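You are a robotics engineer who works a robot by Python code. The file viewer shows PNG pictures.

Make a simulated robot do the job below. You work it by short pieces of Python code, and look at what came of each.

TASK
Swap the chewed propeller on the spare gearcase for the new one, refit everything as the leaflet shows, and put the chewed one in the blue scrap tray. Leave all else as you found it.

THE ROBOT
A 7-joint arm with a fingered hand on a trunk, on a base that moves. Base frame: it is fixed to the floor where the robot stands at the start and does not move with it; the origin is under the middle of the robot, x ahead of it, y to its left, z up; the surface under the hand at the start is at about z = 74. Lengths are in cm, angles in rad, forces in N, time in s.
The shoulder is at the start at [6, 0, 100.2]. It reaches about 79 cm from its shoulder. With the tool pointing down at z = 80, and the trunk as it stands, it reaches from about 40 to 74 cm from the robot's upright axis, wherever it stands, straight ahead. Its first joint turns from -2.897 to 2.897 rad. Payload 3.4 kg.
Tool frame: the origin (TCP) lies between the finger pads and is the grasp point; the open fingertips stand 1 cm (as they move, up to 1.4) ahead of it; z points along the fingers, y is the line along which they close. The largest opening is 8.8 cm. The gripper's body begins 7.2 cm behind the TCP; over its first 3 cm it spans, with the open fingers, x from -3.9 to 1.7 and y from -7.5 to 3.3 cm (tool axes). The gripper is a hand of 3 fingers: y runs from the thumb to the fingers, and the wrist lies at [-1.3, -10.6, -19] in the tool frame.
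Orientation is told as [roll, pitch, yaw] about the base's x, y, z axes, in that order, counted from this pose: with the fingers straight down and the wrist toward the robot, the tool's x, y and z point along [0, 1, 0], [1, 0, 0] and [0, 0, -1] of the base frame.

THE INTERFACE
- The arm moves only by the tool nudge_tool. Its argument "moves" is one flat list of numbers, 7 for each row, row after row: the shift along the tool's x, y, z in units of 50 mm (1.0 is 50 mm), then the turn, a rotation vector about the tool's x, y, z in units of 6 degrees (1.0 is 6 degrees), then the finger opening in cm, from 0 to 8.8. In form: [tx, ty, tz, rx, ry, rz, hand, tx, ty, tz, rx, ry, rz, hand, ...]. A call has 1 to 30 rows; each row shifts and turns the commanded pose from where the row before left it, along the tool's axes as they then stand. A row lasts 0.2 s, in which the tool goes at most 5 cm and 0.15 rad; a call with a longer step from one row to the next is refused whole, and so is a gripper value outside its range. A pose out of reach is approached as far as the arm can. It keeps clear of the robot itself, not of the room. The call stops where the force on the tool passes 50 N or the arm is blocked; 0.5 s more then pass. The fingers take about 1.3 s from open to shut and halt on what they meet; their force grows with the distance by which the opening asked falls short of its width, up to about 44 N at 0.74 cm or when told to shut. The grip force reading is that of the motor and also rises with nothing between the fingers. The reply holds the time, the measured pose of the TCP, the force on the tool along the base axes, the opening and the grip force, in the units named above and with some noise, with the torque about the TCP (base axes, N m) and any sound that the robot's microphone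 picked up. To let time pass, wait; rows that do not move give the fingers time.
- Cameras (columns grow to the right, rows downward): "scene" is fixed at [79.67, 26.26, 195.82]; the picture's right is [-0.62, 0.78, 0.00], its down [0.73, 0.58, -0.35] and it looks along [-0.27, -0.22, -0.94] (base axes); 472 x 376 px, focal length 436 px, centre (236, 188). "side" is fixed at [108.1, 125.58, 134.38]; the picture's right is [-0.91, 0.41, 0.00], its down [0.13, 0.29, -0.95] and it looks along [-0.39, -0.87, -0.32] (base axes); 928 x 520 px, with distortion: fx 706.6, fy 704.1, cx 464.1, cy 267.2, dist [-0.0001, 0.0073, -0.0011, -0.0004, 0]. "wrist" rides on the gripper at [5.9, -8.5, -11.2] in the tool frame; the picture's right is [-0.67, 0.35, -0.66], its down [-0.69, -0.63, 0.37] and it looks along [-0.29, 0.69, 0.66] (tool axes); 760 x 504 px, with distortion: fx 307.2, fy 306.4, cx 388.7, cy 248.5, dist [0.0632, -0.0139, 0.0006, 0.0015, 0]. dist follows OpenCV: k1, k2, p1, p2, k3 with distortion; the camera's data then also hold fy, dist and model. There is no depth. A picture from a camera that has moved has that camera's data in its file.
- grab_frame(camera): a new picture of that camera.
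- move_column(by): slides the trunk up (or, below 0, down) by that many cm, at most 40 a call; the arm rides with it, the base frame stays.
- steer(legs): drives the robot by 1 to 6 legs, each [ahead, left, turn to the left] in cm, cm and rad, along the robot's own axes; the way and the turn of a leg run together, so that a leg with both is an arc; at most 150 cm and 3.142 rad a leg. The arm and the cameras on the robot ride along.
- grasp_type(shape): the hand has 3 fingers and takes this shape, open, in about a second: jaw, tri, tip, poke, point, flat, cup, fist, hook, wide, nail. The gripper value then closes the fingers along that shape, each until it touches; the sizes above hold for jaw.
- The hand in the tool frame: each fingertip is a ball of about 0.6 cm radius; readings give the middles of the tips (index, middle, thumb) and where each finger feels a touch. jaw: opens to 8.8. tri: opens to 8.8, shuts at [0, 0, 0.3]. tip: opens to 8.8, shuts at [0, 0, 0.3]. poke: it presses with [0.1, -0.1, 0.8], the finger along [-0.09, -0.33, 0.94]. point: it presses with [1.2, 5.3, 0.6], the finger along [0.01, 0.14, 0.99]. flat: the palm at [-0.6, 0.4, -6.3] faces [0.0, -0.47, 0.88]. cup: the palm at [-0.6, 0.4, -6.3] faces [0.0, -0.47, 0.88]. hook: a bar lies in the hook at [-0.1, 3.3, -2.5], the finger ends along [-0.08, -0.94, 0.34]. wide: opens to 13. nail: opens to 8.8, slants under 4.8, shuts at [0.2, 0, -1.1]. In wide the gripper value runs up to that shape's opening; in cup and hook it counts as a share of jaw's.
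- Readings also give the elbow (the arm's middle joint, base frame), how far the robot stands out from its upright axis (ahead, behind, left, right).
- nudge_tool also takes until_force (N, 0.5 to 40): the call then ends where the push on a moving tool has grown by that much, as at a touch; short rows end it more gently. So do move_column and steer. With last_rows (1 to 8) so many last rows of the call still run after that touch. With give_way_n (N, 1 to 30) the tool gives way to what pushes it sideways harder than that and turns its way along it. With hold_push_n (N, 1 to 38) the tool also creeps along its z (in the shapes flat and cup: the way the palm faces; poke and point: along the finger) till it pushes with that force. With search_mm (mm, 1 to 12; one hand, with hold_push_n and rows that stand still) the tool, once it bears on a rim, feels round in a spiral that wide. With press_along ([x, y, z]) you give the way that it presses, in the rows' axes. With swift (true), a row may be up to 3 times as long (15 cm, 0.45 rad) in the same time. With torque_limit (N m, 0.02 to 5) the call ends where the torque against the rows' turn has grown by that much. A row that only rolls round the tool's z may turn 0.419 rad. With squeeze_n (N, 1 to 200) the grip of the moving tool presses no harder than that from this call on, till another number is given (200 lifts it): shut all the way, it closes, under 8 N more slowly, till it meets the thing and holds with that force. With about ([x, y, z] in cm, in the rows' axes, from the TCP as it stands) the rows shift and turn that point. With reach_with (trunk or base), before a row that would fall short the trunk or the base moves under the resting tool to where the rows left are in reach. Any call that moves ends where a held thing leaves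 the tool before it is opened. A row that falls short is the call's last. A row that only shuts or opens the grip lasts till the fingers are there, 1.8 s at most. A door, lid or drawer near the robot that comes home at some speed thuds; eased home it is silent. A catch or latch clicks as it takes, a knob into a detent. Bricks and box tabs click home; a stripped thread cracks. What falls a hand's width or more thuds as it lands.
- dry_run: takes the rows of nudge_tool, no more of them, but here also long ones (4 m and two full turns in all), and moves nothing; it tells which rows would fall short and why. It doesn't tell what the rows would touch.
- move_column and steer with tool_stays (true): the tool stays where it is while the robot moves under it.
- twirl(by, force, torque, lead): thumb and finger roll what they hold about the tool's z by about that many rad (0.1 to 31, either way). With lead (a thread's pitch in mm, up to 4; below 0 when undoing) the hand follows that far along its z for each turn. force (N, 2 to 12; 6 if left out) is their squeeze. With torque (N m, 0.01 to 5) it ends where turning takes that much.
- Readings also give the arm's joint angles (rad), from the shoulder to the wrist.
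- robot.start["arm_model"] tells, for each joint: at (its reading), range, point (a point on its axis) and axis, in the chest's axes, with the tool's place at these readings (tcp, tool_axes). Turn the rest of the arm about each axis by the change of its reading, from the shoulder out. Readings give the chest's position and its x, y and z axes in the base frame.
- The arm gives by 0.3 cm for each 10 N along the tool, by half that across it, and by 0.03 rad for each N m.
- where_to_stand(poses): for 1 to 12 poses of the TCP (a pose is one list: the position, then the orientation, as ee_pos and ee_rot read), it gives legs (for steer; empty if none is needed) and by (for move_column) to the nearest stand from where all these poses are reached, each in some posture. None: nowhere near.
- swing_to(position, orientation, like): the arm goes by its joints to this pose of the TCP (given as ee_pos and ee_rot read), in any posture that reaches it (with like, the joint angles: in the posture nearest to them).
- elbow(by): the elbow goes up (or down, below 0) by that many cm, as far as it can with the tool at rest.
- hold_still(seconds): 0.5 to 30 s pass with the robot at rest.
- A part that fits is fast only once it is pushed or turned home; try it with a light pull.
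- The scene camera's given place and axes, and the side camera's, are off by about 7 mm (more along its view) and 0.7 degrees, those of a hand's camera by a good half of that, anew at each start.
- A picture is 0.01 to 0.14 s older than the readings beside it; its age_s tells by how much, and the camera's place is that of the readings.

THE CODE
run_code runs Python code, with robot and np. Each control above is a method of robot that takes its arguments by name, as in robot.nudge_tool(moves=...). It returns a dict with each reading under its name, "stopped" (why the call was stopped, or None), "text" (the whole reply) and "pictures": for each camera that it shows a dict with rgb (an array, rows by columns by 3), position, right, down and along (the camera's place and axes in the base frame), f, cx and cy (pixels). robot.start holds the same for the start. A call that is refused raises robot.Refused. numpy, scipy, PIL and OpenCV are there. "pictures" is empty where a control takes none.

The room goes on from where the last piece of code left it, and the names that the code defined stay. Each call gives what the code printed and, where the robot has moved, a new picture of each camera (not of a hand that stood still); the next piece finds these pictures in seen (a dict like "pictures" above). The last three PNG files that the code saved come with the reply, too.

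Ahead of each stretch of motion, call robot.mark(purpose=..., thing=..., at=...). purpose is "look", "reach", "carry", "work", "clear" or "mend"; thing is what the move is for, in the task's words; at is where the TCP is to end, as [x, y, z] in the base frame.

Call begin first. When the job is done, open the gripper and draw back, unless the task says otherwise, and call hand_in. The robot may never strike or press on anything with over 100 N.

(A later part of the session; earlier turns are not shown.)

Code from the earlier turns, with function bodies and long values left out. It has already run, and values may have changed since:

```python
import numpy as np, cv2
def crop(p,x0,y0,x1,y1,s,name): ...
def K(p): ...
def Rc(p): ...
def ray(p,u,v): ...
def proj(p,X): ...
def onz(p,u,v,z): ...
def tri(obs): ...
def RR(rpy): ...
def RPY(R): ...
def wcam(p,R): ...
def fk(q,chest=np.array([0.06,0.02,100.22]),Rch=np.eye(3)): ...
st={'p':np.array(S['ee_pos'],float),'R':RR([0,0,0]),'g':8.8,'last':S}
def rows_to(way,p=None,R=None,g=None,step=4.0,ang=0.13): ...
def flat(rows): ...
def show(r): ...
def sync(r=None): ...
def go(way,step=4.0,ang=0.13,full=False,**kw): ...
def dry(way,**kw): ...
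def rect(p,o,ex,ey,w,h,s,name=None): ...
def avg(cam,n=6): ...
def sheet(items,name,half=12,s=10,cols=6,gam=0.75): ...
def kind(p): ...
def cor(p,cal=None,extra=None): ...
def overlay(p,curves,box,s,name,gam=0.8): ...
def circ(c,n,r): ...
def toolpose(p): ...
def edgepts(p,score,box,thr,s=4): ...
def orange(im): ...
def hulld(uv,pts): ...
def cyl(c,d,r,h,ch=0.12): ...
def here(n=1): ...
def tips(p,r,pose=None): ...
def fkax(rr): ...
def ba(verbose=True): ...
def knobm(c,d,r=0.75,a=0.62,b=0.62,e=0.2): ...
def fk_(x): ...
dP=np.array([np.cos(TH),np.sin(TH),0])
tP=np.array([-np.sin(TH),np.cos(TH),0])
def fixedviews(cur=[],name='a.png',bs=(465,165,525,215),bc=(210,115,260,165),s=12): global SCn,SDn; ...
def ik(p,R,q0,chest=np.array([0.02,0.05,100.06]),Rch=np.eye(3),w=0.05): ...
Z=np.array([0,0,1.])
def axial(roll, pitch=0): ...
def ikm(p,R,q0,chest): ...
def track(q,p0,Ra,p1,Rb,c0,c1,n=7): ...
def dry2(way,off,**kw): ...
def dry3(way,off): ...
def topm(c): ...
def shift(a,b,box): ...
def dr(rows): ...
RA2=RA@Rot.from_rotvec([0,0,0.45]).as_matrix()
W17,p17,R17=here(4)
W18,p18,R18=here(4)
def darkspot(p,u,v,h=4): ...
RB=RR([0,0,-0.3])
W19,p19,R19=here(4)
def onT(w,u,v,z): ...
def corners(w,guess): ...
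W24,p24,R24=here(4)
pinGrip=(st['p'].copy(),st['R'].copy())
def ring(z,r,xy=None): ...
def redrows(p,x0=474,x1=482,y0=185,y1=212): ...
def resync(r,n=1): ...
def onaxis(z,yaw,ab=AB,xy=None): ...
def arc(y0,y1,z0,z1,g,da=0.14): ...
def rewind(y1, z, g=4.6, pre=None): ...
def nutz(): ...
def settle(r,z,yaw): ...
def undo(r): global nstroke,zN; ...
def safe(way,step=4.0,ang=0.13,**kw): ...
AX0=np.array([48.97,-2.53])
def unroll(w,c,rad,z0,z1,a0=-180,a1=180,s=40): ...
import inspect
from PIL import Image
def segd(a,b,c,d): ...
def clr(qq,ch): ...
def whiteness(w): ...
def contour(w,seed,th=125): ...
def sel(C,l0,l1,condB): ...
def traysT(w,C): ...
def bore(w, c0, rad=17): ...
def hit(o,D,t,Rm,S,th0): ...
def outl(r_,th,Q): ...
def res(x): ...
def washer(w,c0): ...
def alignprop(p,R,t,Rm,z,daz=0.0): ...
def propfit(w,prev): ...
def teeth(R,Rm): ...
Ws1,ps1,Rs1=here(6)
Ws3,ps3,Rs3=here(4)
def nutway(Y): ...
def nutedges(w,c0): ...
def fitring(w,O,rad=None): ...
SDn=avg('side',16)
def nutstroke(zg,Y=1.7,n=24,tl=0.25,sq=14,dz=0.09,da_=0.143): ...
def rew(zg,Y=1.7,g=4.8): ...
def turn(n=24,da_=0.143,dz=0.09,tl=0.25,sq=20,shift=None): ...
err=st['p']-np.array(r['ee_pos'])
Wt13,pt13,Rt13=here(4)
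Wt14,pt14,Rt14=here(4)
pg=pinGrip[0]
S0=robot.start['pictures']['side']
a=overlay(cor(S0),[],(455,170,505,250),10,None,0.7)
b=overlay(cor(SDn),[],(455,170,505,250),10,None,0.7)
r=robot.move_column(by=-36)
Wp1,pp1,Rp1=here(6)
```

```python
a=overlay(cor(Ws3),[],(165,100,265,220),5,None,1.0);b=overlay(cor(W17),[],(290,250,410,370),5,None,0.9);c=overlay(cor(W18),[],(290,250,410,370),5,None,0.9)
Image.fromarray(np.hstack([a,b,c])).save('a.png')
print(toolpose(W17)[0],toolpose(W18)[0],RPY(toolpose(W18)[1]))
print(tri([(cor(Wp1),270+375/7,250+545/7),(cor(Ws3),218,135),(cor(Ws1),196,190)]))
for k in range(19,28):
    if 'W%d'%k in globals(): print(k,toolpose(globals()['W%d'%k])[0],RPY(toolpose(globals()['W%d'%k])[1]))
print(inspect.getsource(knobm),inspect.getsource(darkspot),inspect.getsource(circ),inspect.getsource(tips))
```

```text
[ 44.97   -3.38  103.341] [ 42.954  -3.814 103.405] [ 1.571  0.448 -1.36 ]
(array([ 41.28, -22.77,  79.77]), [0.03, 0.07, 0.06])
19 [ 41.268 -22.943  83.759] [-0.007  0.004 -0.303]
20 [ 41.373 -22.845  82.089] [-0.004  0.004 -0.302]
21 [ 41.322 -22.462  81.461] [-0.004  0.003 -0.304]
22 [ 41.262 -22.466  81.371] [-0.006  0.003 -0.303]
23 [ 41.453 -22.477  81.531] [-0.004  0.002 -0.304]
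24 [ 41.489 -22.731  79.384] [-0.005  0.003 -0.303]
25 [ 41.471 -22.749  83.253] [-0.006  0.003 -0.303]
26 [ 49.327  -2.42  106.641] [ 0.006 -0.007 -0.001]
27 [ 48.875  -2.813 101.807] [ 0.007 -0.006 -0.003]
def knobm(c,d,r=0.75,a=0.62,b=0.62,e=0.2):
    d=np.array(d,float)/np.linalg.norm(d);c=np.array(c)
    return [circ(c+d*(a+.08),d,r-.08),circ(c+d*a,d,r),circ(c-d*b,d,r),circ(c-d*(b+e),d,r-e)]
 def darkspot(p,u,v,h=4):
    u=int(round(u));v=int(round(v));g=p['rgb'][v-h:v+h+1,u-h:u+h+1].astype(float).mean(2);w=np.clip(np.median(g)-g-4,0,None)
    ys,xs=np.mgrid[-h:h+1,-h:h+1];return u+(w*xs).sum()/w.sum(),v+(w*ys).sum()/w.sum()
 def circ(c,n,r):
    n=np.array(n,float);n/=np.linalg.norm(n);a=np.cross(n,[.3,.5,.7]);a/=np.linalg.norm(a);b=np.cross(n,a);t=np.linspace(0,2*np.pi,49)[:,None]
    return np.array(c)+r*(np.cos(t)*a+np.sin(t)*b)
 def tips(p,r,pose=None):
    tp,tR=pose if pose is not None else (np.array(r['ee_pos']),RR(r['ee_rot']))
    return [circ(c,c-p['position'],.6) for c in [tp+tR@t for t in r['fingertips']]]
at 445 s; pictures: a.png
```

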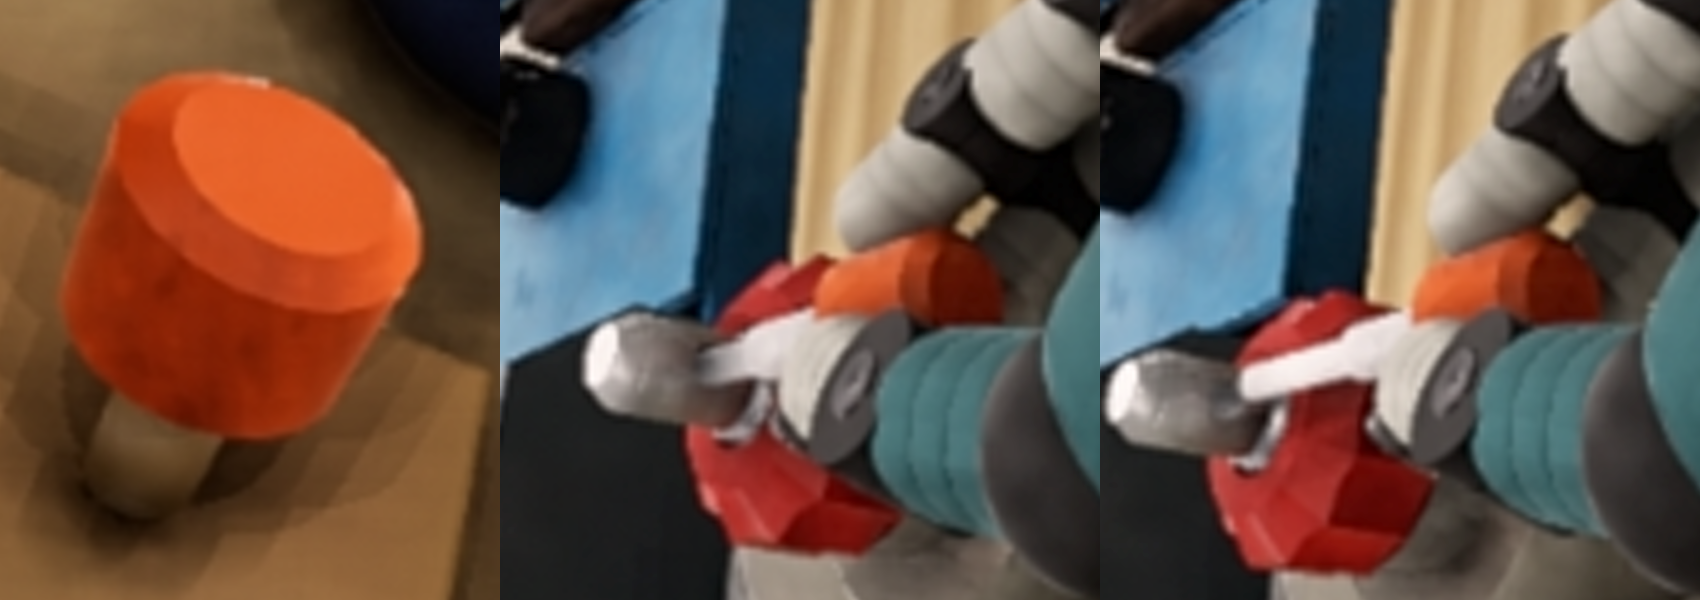

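```python
c=onz(cor(Wp1),270+375/7,250+545/7,79.77);print(c)
tg=onaxis(79.2,-0.3,(-0.18,-0.03),c[:2]);tgc=tg+np.r_[(st['p']-pp1)[:2],st['p'][2]-84.07];print(tg,tgc)
Rcmd=st['R']@(RR(r['ee_rot']).T@RB)
r=go([(tgc+[0,0,1.6],Rcmd,3.0,1.7),(tgc,None,2.8,0.6)],until_force=3)
Wp2,pp2,Rp2=here(4);print(pp2)
a=overlay(cor(Wp2),[],(300,250,420,370),5,None,0.9);b=overlay(cor(W24),[],(300,250,420,370),5,None,0.9)
Image.fromarray(np.hstack([a,b])).save('a.png')
```

```text
[ 41.287 -22.8    79.77 ]
[ 41.369 -22.637  79.2  ] [ 41.28  -22.262  79.13 ]
{'stopped': None, 'clock': 447.9, 'ee_pos': [41.27, -22.71, 79.23], 'ee_rot': [0.002, 0.002, -0.298], 'force': [-0.3, 0.5, 0.4], 'moment': [0.02, -0.01, -0.01], 'grip_width': 2.81, 'grasp_force': 0.1, 'joint angles': [0.422, 0.072, -0.03, 1.691, 0.143, 0.747, -0.225]}
[ 41.555 -22.707  79.218]
at 448 s; pictures: scene, wrist, side, a.png
```

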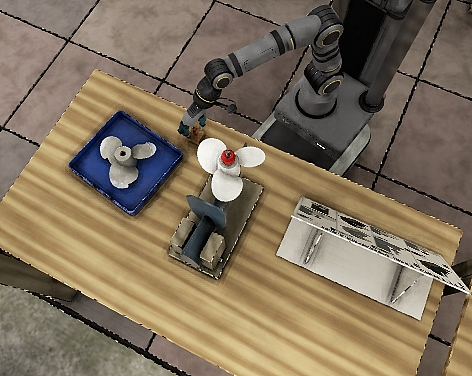

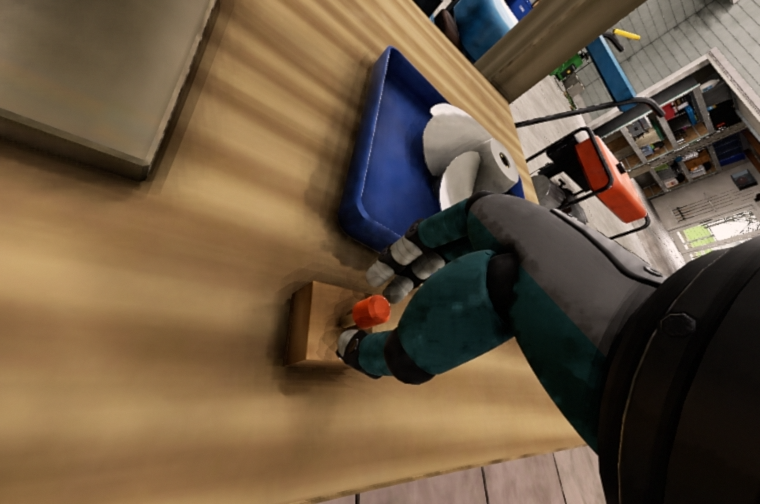

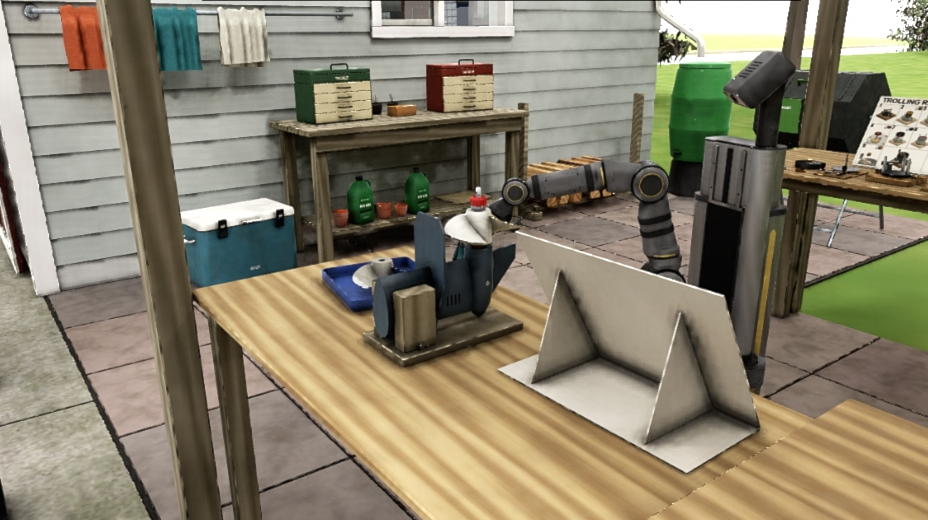

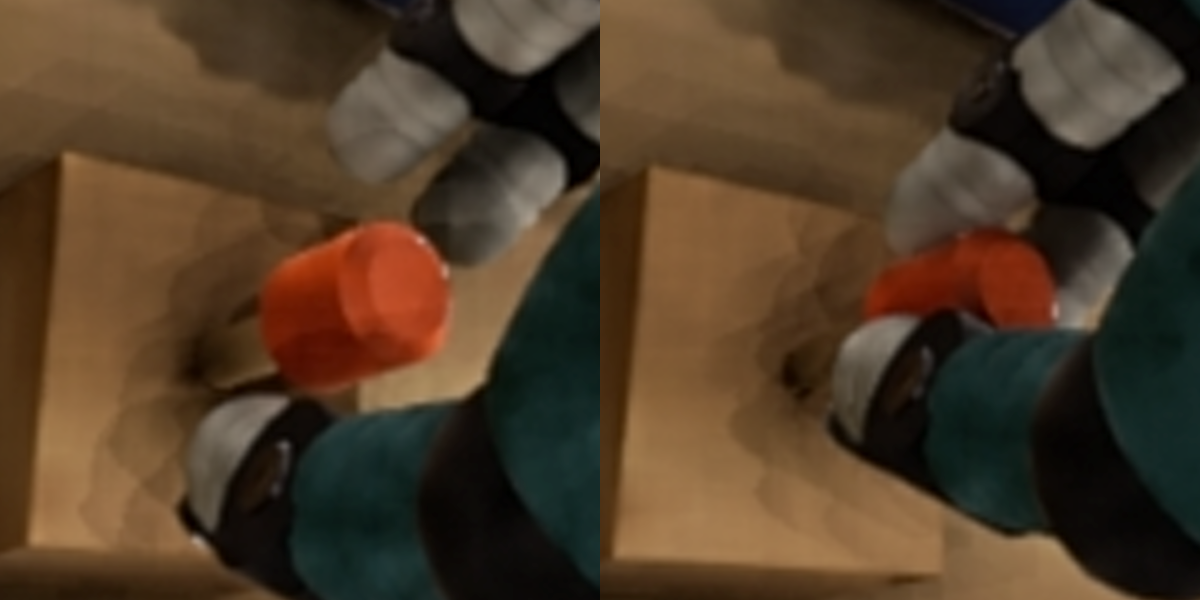

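```python
r=go([(None,None,0)],squeeze_n=12);print(r['touch'])
robot.mark(purpose='carry',thing='cross pin',at=[42.9,-3.8,103.4])
p0=st['p'].copy()
r=go([(p0+[0,0,1.0],None,0,0.5),(p0+[0,0,4.0],None,0,1.0)]);print(r['touch'])
Wp3,pp3,Rp3=here(4);print(pp3)
a=overlay(cor(Wp3),[],(280,250,420,370),5,None,0.8);b=overlay(cor(W19),[],(280,250,420,370),5,None,0.8)
Image.fromarray(np.hstack([a,b])).save('a.png')
st['p']=(pp3+np.array(r['ee_pos']))/2;st['R']=RR(r['ee_rot'])
Pst=np.array([42.954,-3.814,103.4])-dP*0.6
pway=[([41.5,-22.3,93],RB,0),([42.3,-17,103],[0.7,0.1,-0.9],0),([42.2,-8,105.3],RA2,0),(Pst,RA2,0,2.0)]
rows=rows_to(pway,step=4,ang=0.13)[0];print(len(rows),dr(rows))
```

```text
{'stopped': None, 'clock': 449.8, 'ee_pos': [41.26, -22.68, 79.22], 'ee_rot': [0.002, 0.002, -0.298], 'force': [0.5, 0.0, -0.4], 'moment': [0.03, -0.03, -0.01], 'grip_width': 0.46, 'grasp_force': 9.4, 'joint angles': [0.422, 0.072, -0.03, 1.693, 0.143, 0.745, -0.225]}
[[0.23, 0.44, 0.4], [-0.55, 0.38, 0.33], [-0.06, -0.77, 0.22]]
{'stopped': None, 'clock': 451.4, 'ee_pos': [41.14, -22.59, 83.11], 'ee_rot': [0.002, 0.002, -0.298], 'force': [0.7, -0.7, -0.4], 'moment': [-0.06, 0.0, 0.0], 'grip_width': 0.47, 'grasp_force': 12.1, 'joint angles': [0.419, 0.065, -0.035, 1.571, 0.127, 0.873, -0.202]}
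[[0.44, 0.27, 0.36], [-0.62, 0.37, 0.37], [-0.06, -0.84, 0.24]]
[ 41.434 -22.702  83.151]
23 every row is in reach
at 451 s; pictures: scene, wrist, side, a.png
```

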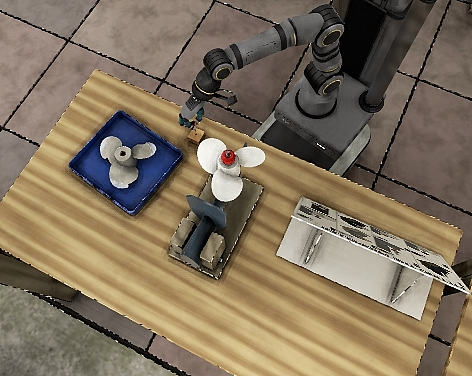

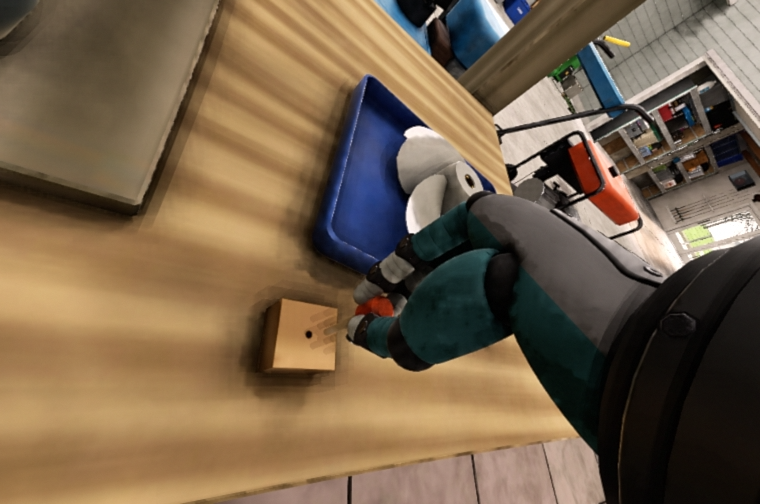

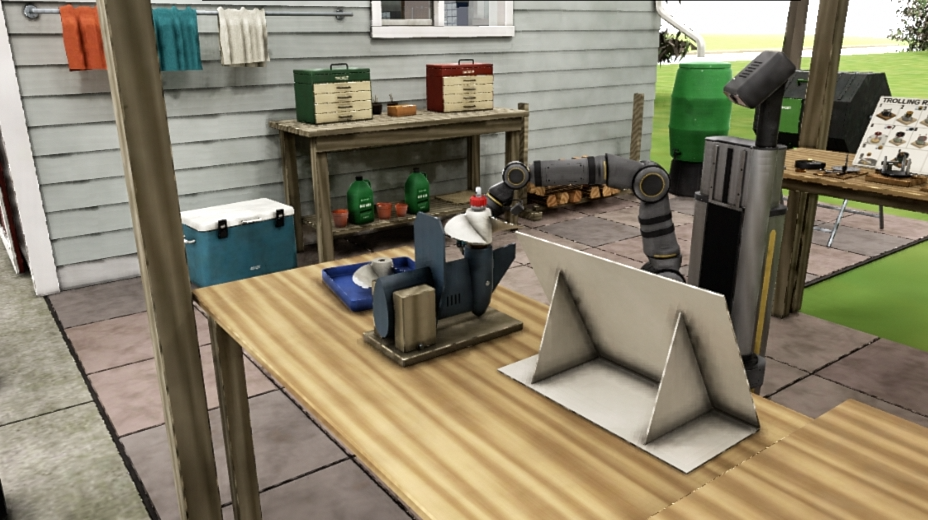

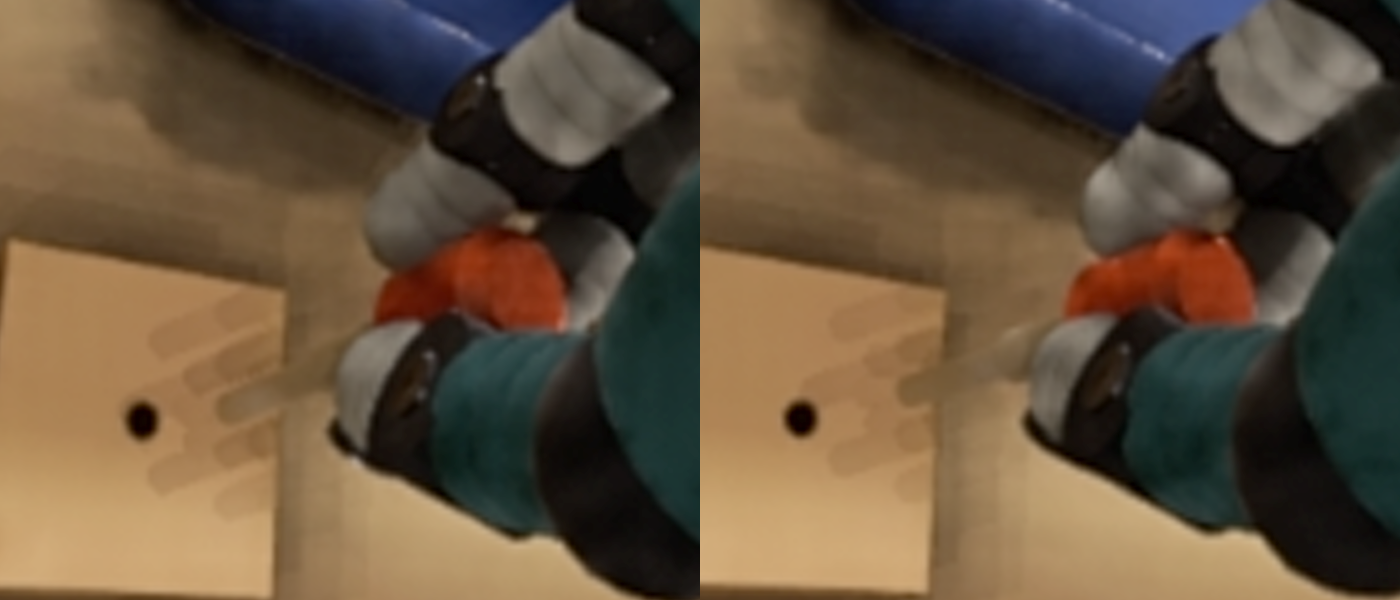

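```python
r=safe(pway,step=4,ang=0.13);print(r['text'])
Wp4,pp4,Rp4=here(8);print(pp4,RPY(Rp4))
a=overlay(cor(Wp4),[],(270,280,400,370),7,None,0.8);b=overlay(cor(W18),[],(270,280,400,370),7,None,0.8)
Image.fromarray(np.hstack([a,b])).save('a.png')
HM=np.array([48.5,-2.62,103.3])
SDn=avg('side',16);SCn=avg('scene',16)
cur=[np.array([HM-6*dP,HM+2*dP]),circ(HM,dP,0.22)]
a=overlay(cor(SDn),cur,(468,175,518,210),18,None,0.8);b=overlay(cor(SCn),cur,(212,127,262,162),18,None,0.8)
Image.fromarray(np.hstack([a,b])).save('b.png')
```

```text
{'stopped': None, 'clock': 457.3, 'ee_pos': [42.46, -3.74, 103.41], 'ee_rot': [1.567, 0.445, -1.371], 'force': [0.5, 0.2, -0.5], 'moment': [0.01, 0.02, -0.01], 'grip_width': 0.47, 'grasp_force': 12.1, 'joint angles': [1.274, -0.838, 0.806, 1.833, 0.691, 0.597, 1.848]}
clock: 457.3
ee_pos: [42.46, -3.74, 103.41]
ee_rot: [1.567, 0.445, -1.371]
force: [0.5, 0.2, -0.5]
moment: [0.01, 0.02, -0.01]
grip_width: 0.47
grasp_force: 12.1
shape: jaw
fingertips: [[0.59, 0.44, 0.37], [-0.88, 0.71, 0.31], [-0.04, -1.07, 0.21]]
touch: [[0.24, 0.3, 0.3], [-0.7, 0.39, 0.32], [-0.01, -0.82, 0.2]]
joint angles: [1.274, -0.838, 0.806, 1.833, 0.691, 0.597, 1.848]
elbow: [-4.78, 12.83, 94.21]
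joints allow a turn about the tool's z of: [2.269, 0.0]
trunk travel left (down, up): [-22.3, 36.7]
robot x, y, heading: [-7.98, -5.22, 0.002]
stands out: [51.6, 27.0, 26.3, 26.3]
chest position: [-7.81, -4.91, 74.97]
chest axes: [[1.0, -0.0003, 0.0006], [0.0003, 1.0, -0.0009], [-0.0006, 0.0009, 1.0]]
[ 42.436  -3.854 103.391] [ 1.569  0.446 -1.37 ]
at 457 s; pictures: scene, wrist, side, a.png, b.png
```

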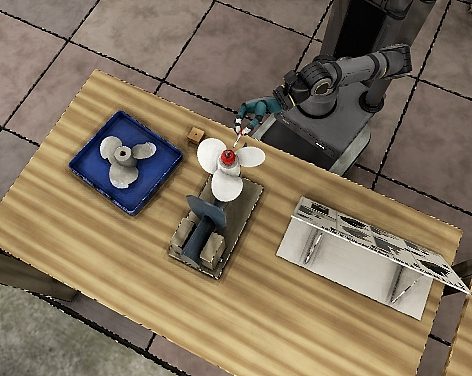

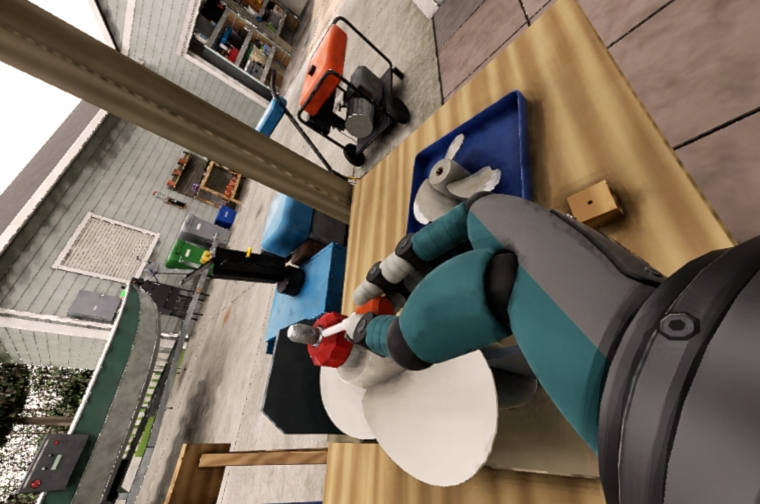

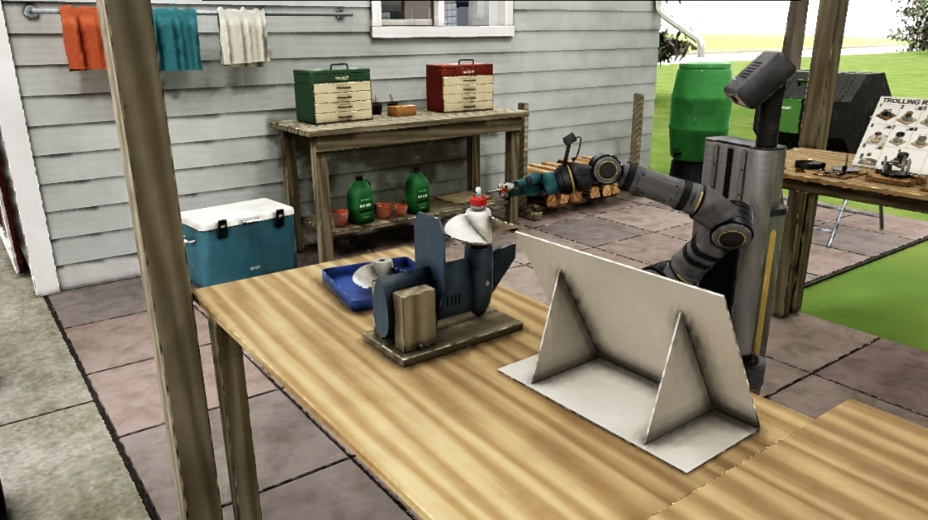

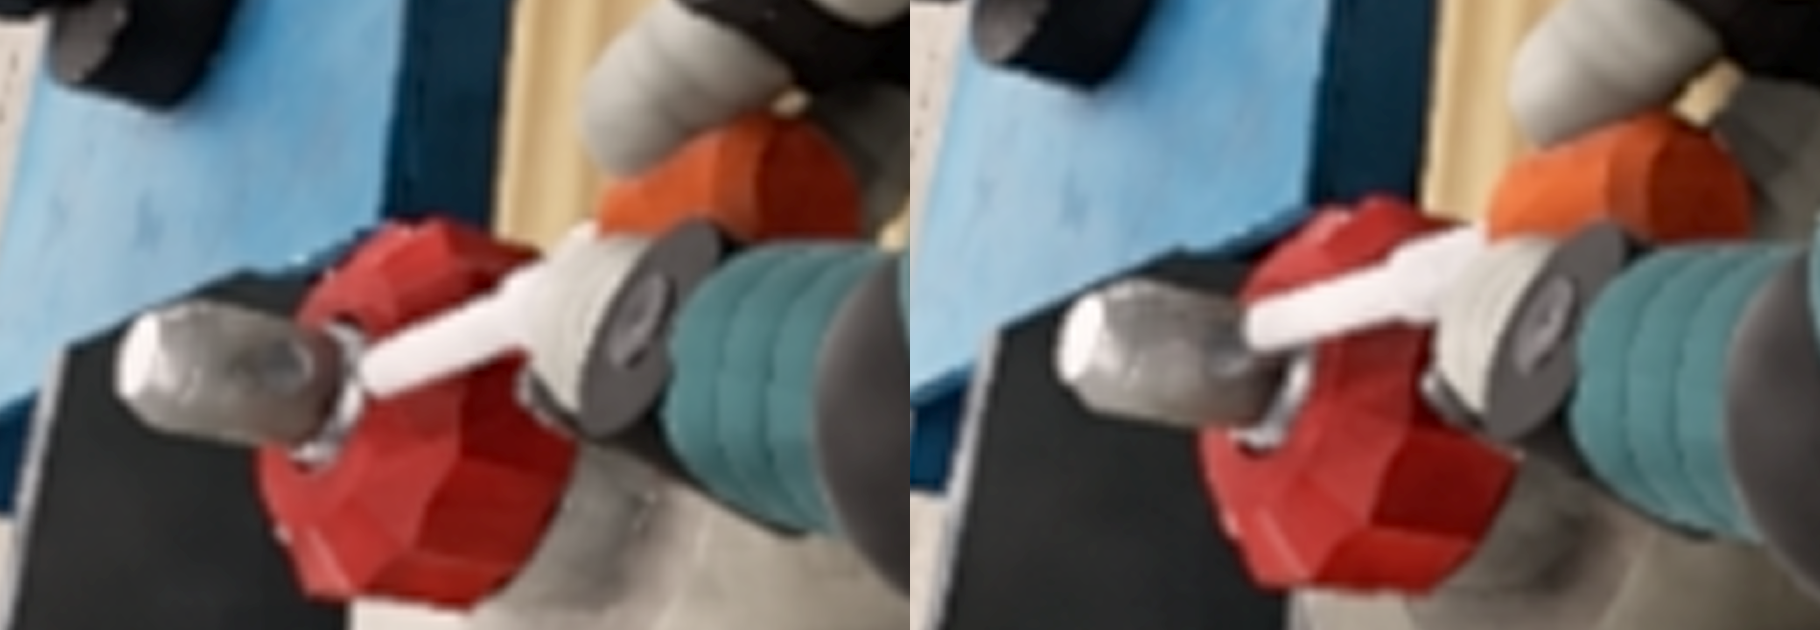

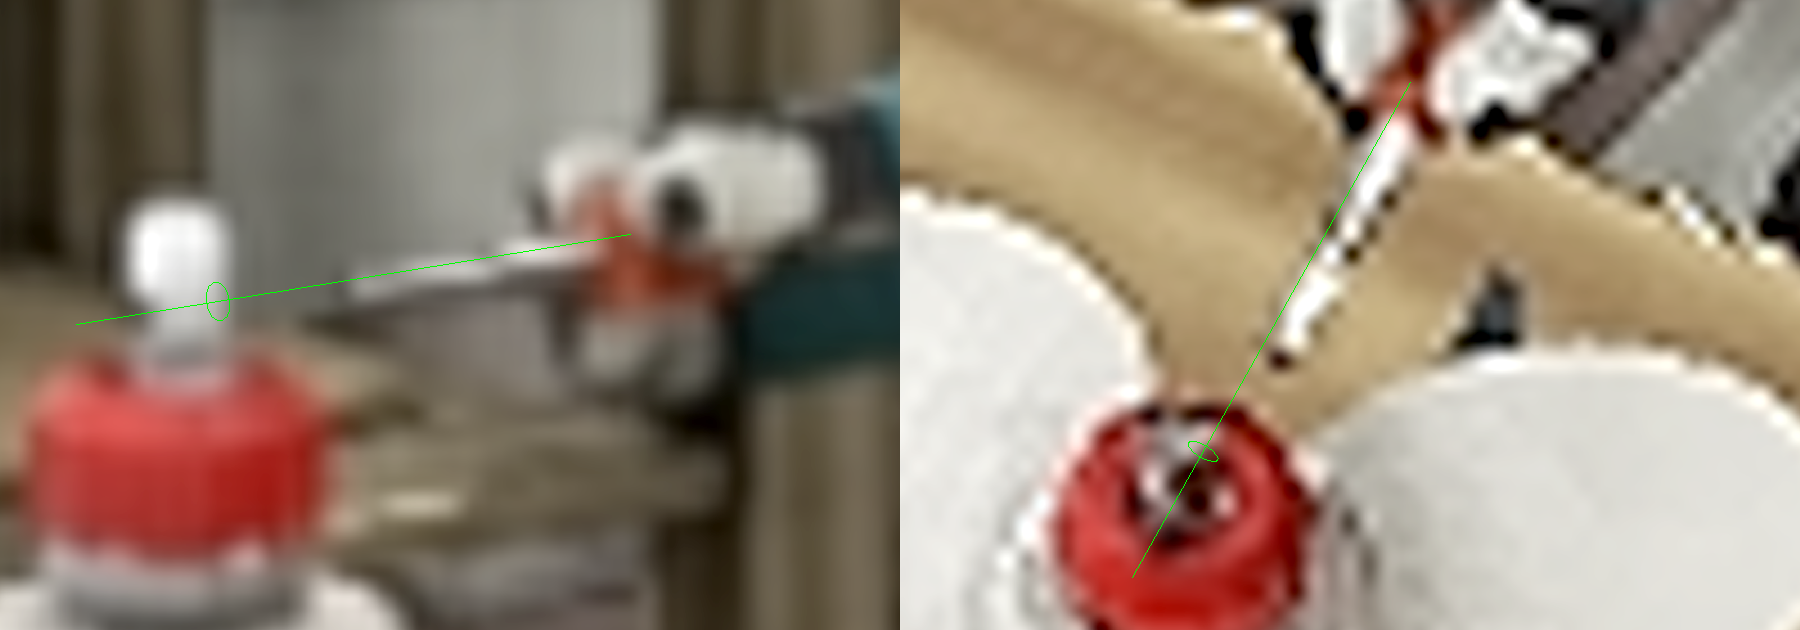

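```python
from scipy.ndimage import map_coordinates
def centerline(p,a,b,half,ch,n=12):
    a=np.array(a,float);b=np.array(b,float);d=(b-a)/np.linalg.norm(b-a);nn=np.array([-d[1],d[0]]);im=ch(p['rgb'].astype(float));out=[]
    for t in np.linspace(0,1,n):
        c=a+(b-a)*t;s=np.linspace(-half,half,61);v=map_coordinates(im,[c[1]+s*nn[1],c[0]+s*nn[0]],order=1)
        i=np.argmax(np.where(np.abs(s)<half*0.5,v,-1e9));l=(v[i]+v[:i+1].min())/2;rr=(v[i]+v[i:].min())/2
        il=i
        while il>0 and v[il]>l: il-=1
        ir=i
        while ir<60 and v[ir]>rr: ir+=1
        sl=s[il]+(l-v[il])/(v[il+1]-v[il]+1e-9)*(s[1]-s[0]);sr=s[ir]-(rr-v[ir])/(v[ir-1]-v[ir]+1e-9)*(s[1]-s[0])
        out.append(np.r_[c+nn*(sl+sr)/2,sr-sl])
    return np.array(out)
Lw=centerline(Wp4,(326,332.3),(339,327),8,lambda im:im[...,2]);print(Lw[[0,5,11]])
Lc=centerline(SCn,(234.1,145.2),(239.2,135.3),3,lambda im:im[...,2]);print(Lc[[0,5,11]])
Lw18=centerline(W18,(322.5,326.3),(336,322.4),8,lambda im:im[...,2]);print(Lw18[[0,5,11]])
def plane(p,L):
    D=np.array([ray(p,u,v)[1] for u,v in L[:,:2]]);n=np.linalg.svd(D)[2][-1];return p['position'],n
def at(pls,s):
    A=np.array([n for o,n in pls]+[dP]);b=np.array([o@n for o,n in pls]+[HM@dP+s]);X=np.linalg.lstsq(A,b,rcond=None)[0];return np.array([(X-HM)@tP,X[2]-HM[2]]).round(3)
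pw=plane(cor(Wp4),Lw);pc=plane(cor(SCn),Lc);pd=plane(cor(SDn),np.array([[488.5,190.9],[500,189.25]]))
for n_,pl in [('w',pw),('c',pc),('d',pd)]: print(n_,'normal(t,z)',round(pl[1]@tP,2),round(pl[1][2],2),[round((HM+s*dP-pl[0])@pl[1],3) for s in (-1.3,-3.3,-5)])
for s in (0,-1.3,-3.3,-5,-6): print(s,at([pw,pc],s),at([pc,pd],s),at([pw,pc,pd],s))
hm=tri([(cor(Wp4),309.6,332.1),(cor(Wt14),320+(1298-770)/7,260+398/7),(cor(Wt13),320+510/7,260+378/7)]);print('mouth',hm)
o,d=ray(cor(Wp4),309.6,332.1);X=o+d*((HM-o)@dP)/(d@dP);print('mouth in this wrist picture',(X-HM)@tP,X[2]-HM[2])
o,d=ray(cor(Wp4),270+140/7,280+366/7);X=o+d*((np.r_[AX0,0]-o)@dP)/(d@dP);print('shaft top in this wrist picture',(X-HM)@tP,X[2])
S0=robot.start['pictures']
a=overlay(cor(S0['side']),cur,(468,175,518,210),18,None,0.8);b=overlay(cor(S0['scene']),cur,(212,127,262,162),18,None,0.8)
Image.fromarray(np.hstack([a,b])).save('b.png')
overlay(cor(Wp4),cur+[ring(104.45,0.35,AX0),ring(103.3,0.5,AX0),ring(102.65,1.17,AX0)],(280,305,360,365),14,'a.png',0.9)
for dd in [3.0,4.5]: print(dr(rows_to([(st['p']+dP*dd,None,0,0.5)])[0]))
```

```text
[[325.927 332.12    7.26 ]
 [331.864 329.78    7.63 ]
 [338.946 326.868   7.948]]
[[233.96  145.128   1.139]
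 [236.266 140.622   1.058]
 [238.989 135.191   2.023]]
[[322.39  325.921   7.122]
 [328.552 324.234   7.323]
 [335.944 322.205   7.499]]
w normal(t,z) 0.87 -0.49 [np.float64(-0.344), np.float64(-0.327), np.float64(-0.312)]
c normal(t,z) -0.98 0.21 [np.float64(0.278), np.float64(0.217), np.float64(0.164)]
d normal(t,z) -0.26 0.97 [np.float64(0.09), np.float64(0.12), np.float64(0.146)]
0 [ 0.274 -0.237] [0.329 0.015] [0.363 0.009]
-1.3 [ 0.215 -0.319] [ 0.281 -0.019] [ 0.322 -0.025]
-3.3 [ 0.125 -0.445] [ 0.206 -0.07 ] [ 0.258 -0.078]
-5 [ 0.048 -0.552] [ 0.143 -0.113] [ 0.203 -0.123]
-6 [ 0.002 -0.615] [ 0.106 -0.139] [ 0.171 -0.149]
mouth (array([ 48.46,  -2.51, 103.41]), [0.06, 0.12, 0.07])
mouth in this wrist picture 0.06629968579326002 0.1466094384144725
shaft top in this wrist picture 0.17998824060631305 104.49214062402616
every row is in reach
every row is in reach
at 457 s; pictures: scene, wrist, side, b.png, a.png
```

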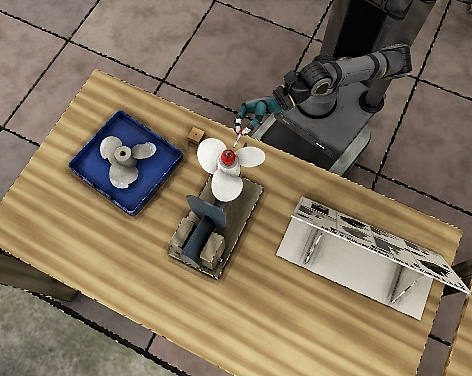

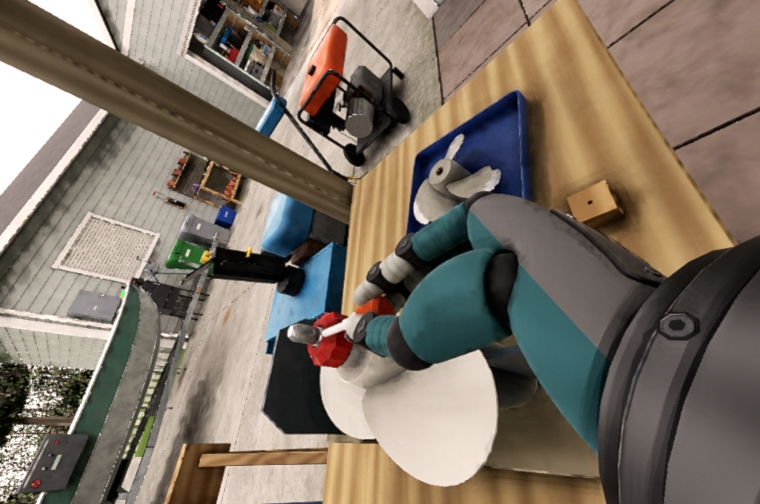

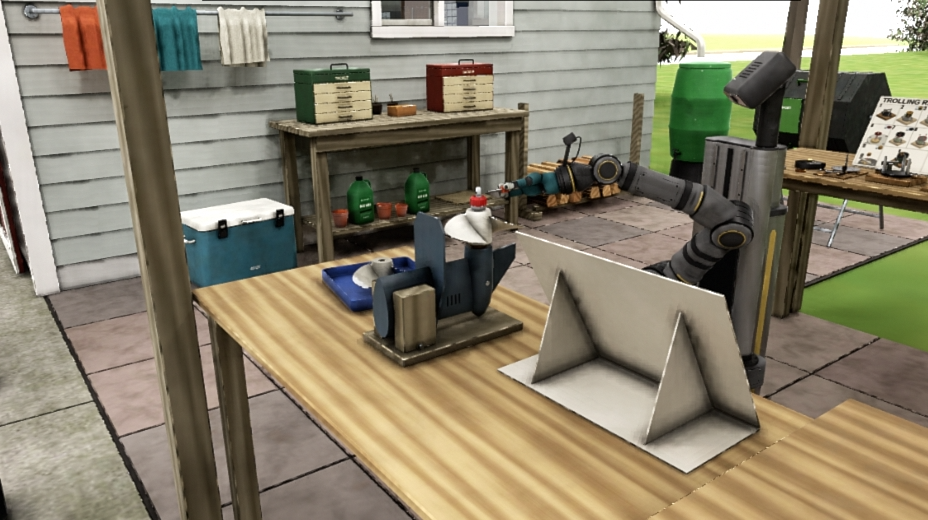

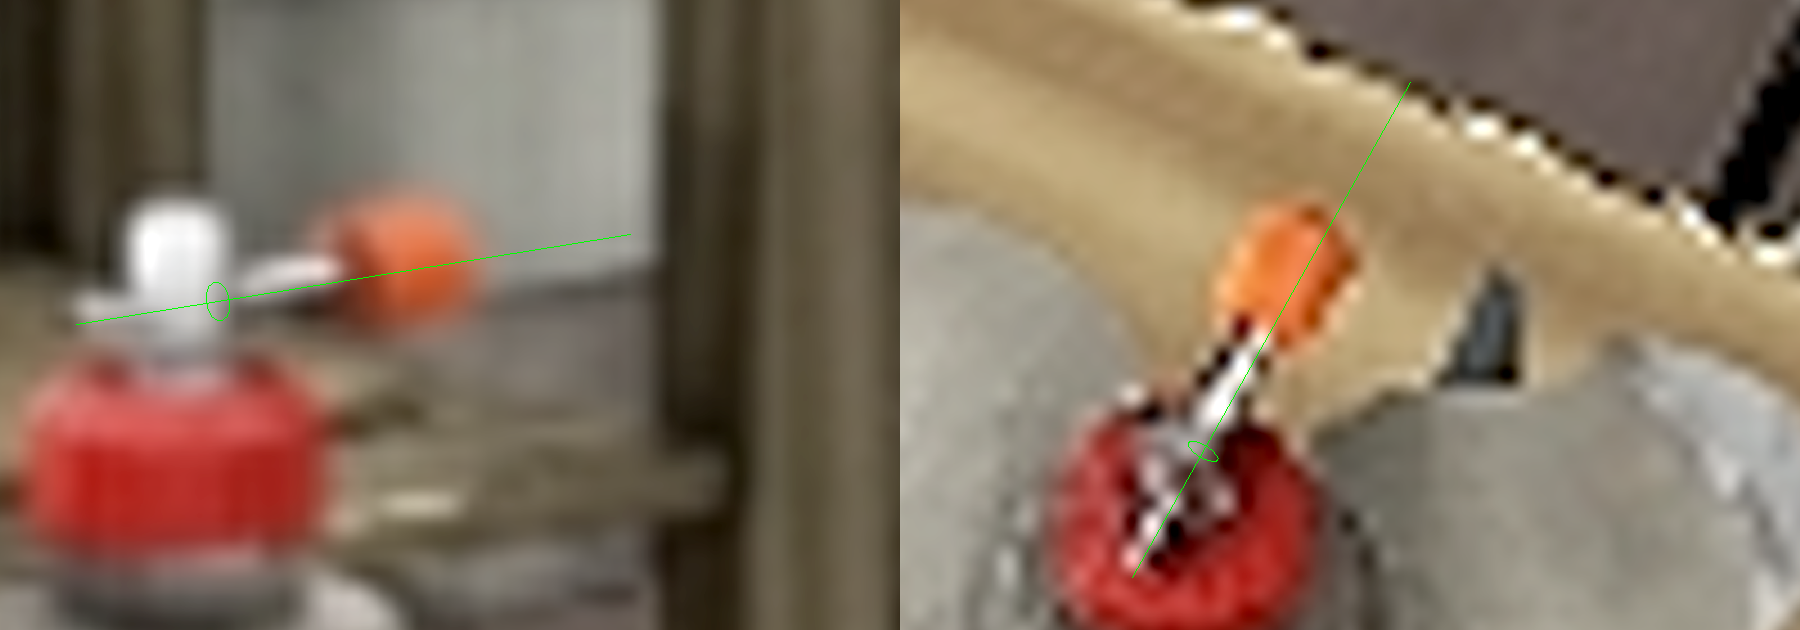

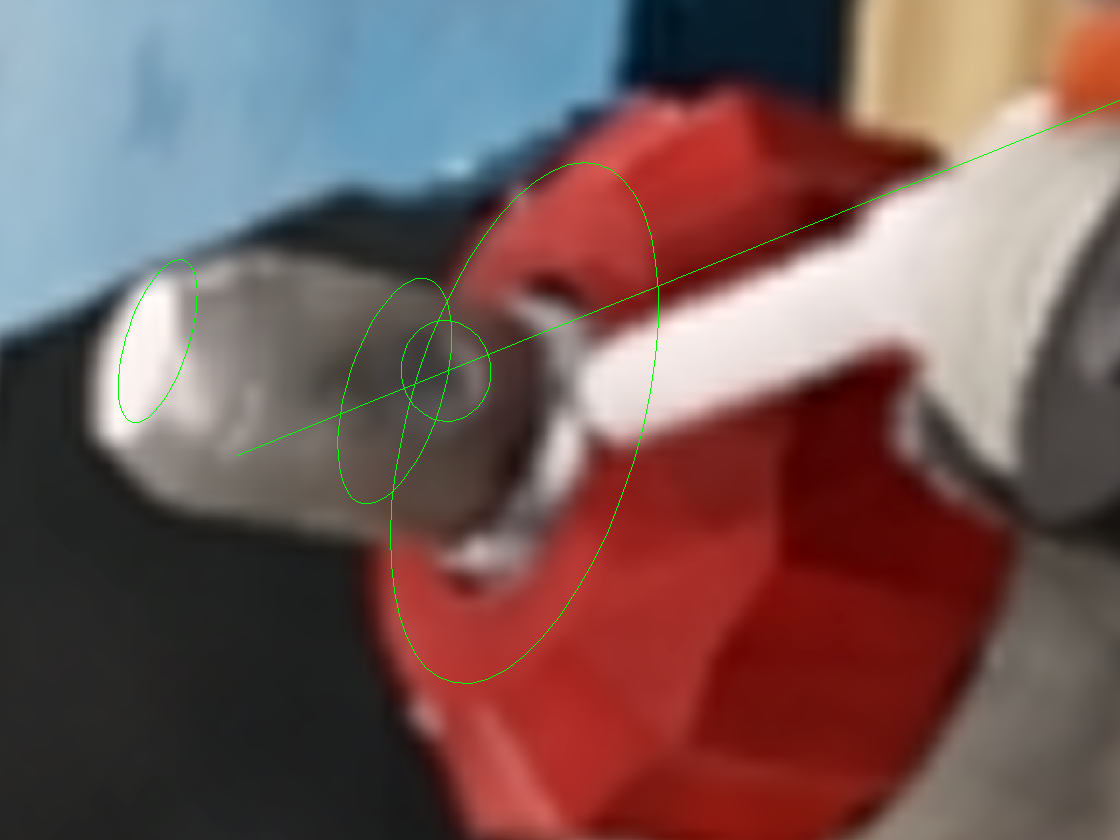

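```python
pt=st['p']-0.355*tP+0.13*Z+1.2*dP
r=safe([(pt,None,0,0.6)])
Wp5,pp5,Rp5=here(8);print(pp5,pp5-pp4)
SDn=avg('side',16);SCn=avg('scene',16)
a=overlay(cor(SDn),cur,(468,175,518,210),18,None,0.8);b=overlay(cor(SCn),cur,(212,127,262,162),18,None,0.8)
Image.fromarray(np.hstack([a,b])).save('b.png')
Lw=centerline(Wp5,(328,331.5),(339,327),8,lambda im:im[...,2]);print(Lw[[0,5,11]]);pw=plane(cor(Wp5),Lw)
print([round((HM+s*dP-pw[0])@pw[1],3) for s in (0,-1.3,-3.3)],pw[1]@tP)
overlay(cor(Wp5),cur+[ring(104.45,0.35,AX0)],(285,300,365,360),14,'a.png',0.9)
```

```text
{'stopped': None, 'clock': 458.5, 'ee_pos': [43.76, -3.94, 103.56], 'ee_rot': [1.566, 0.447, -1.372], 'force': [0.6, 0.1, -1.0], 'moment': [-0.03, -0.01, 0.0], 'grip_width': 0.46, 'grasp_force': 12.0, 'joint angles': [1.326, -0.81, 0.855, 1.787, 0.686, 0.59, 1.862]}
[ 43.827  -4.046 103.496] [ 1.391 -0.192  0.106]
[[327.935 331.341   7.211]
 [333.026 329.517   7.721]
 [338.974 326.936   7.746]]
[np.float64(0.119), np.float64(0.126), np.float64(0.136)] 0.8749083175323474
at 458 s; pictures: scene, wrist, side, b.png, a.png
```

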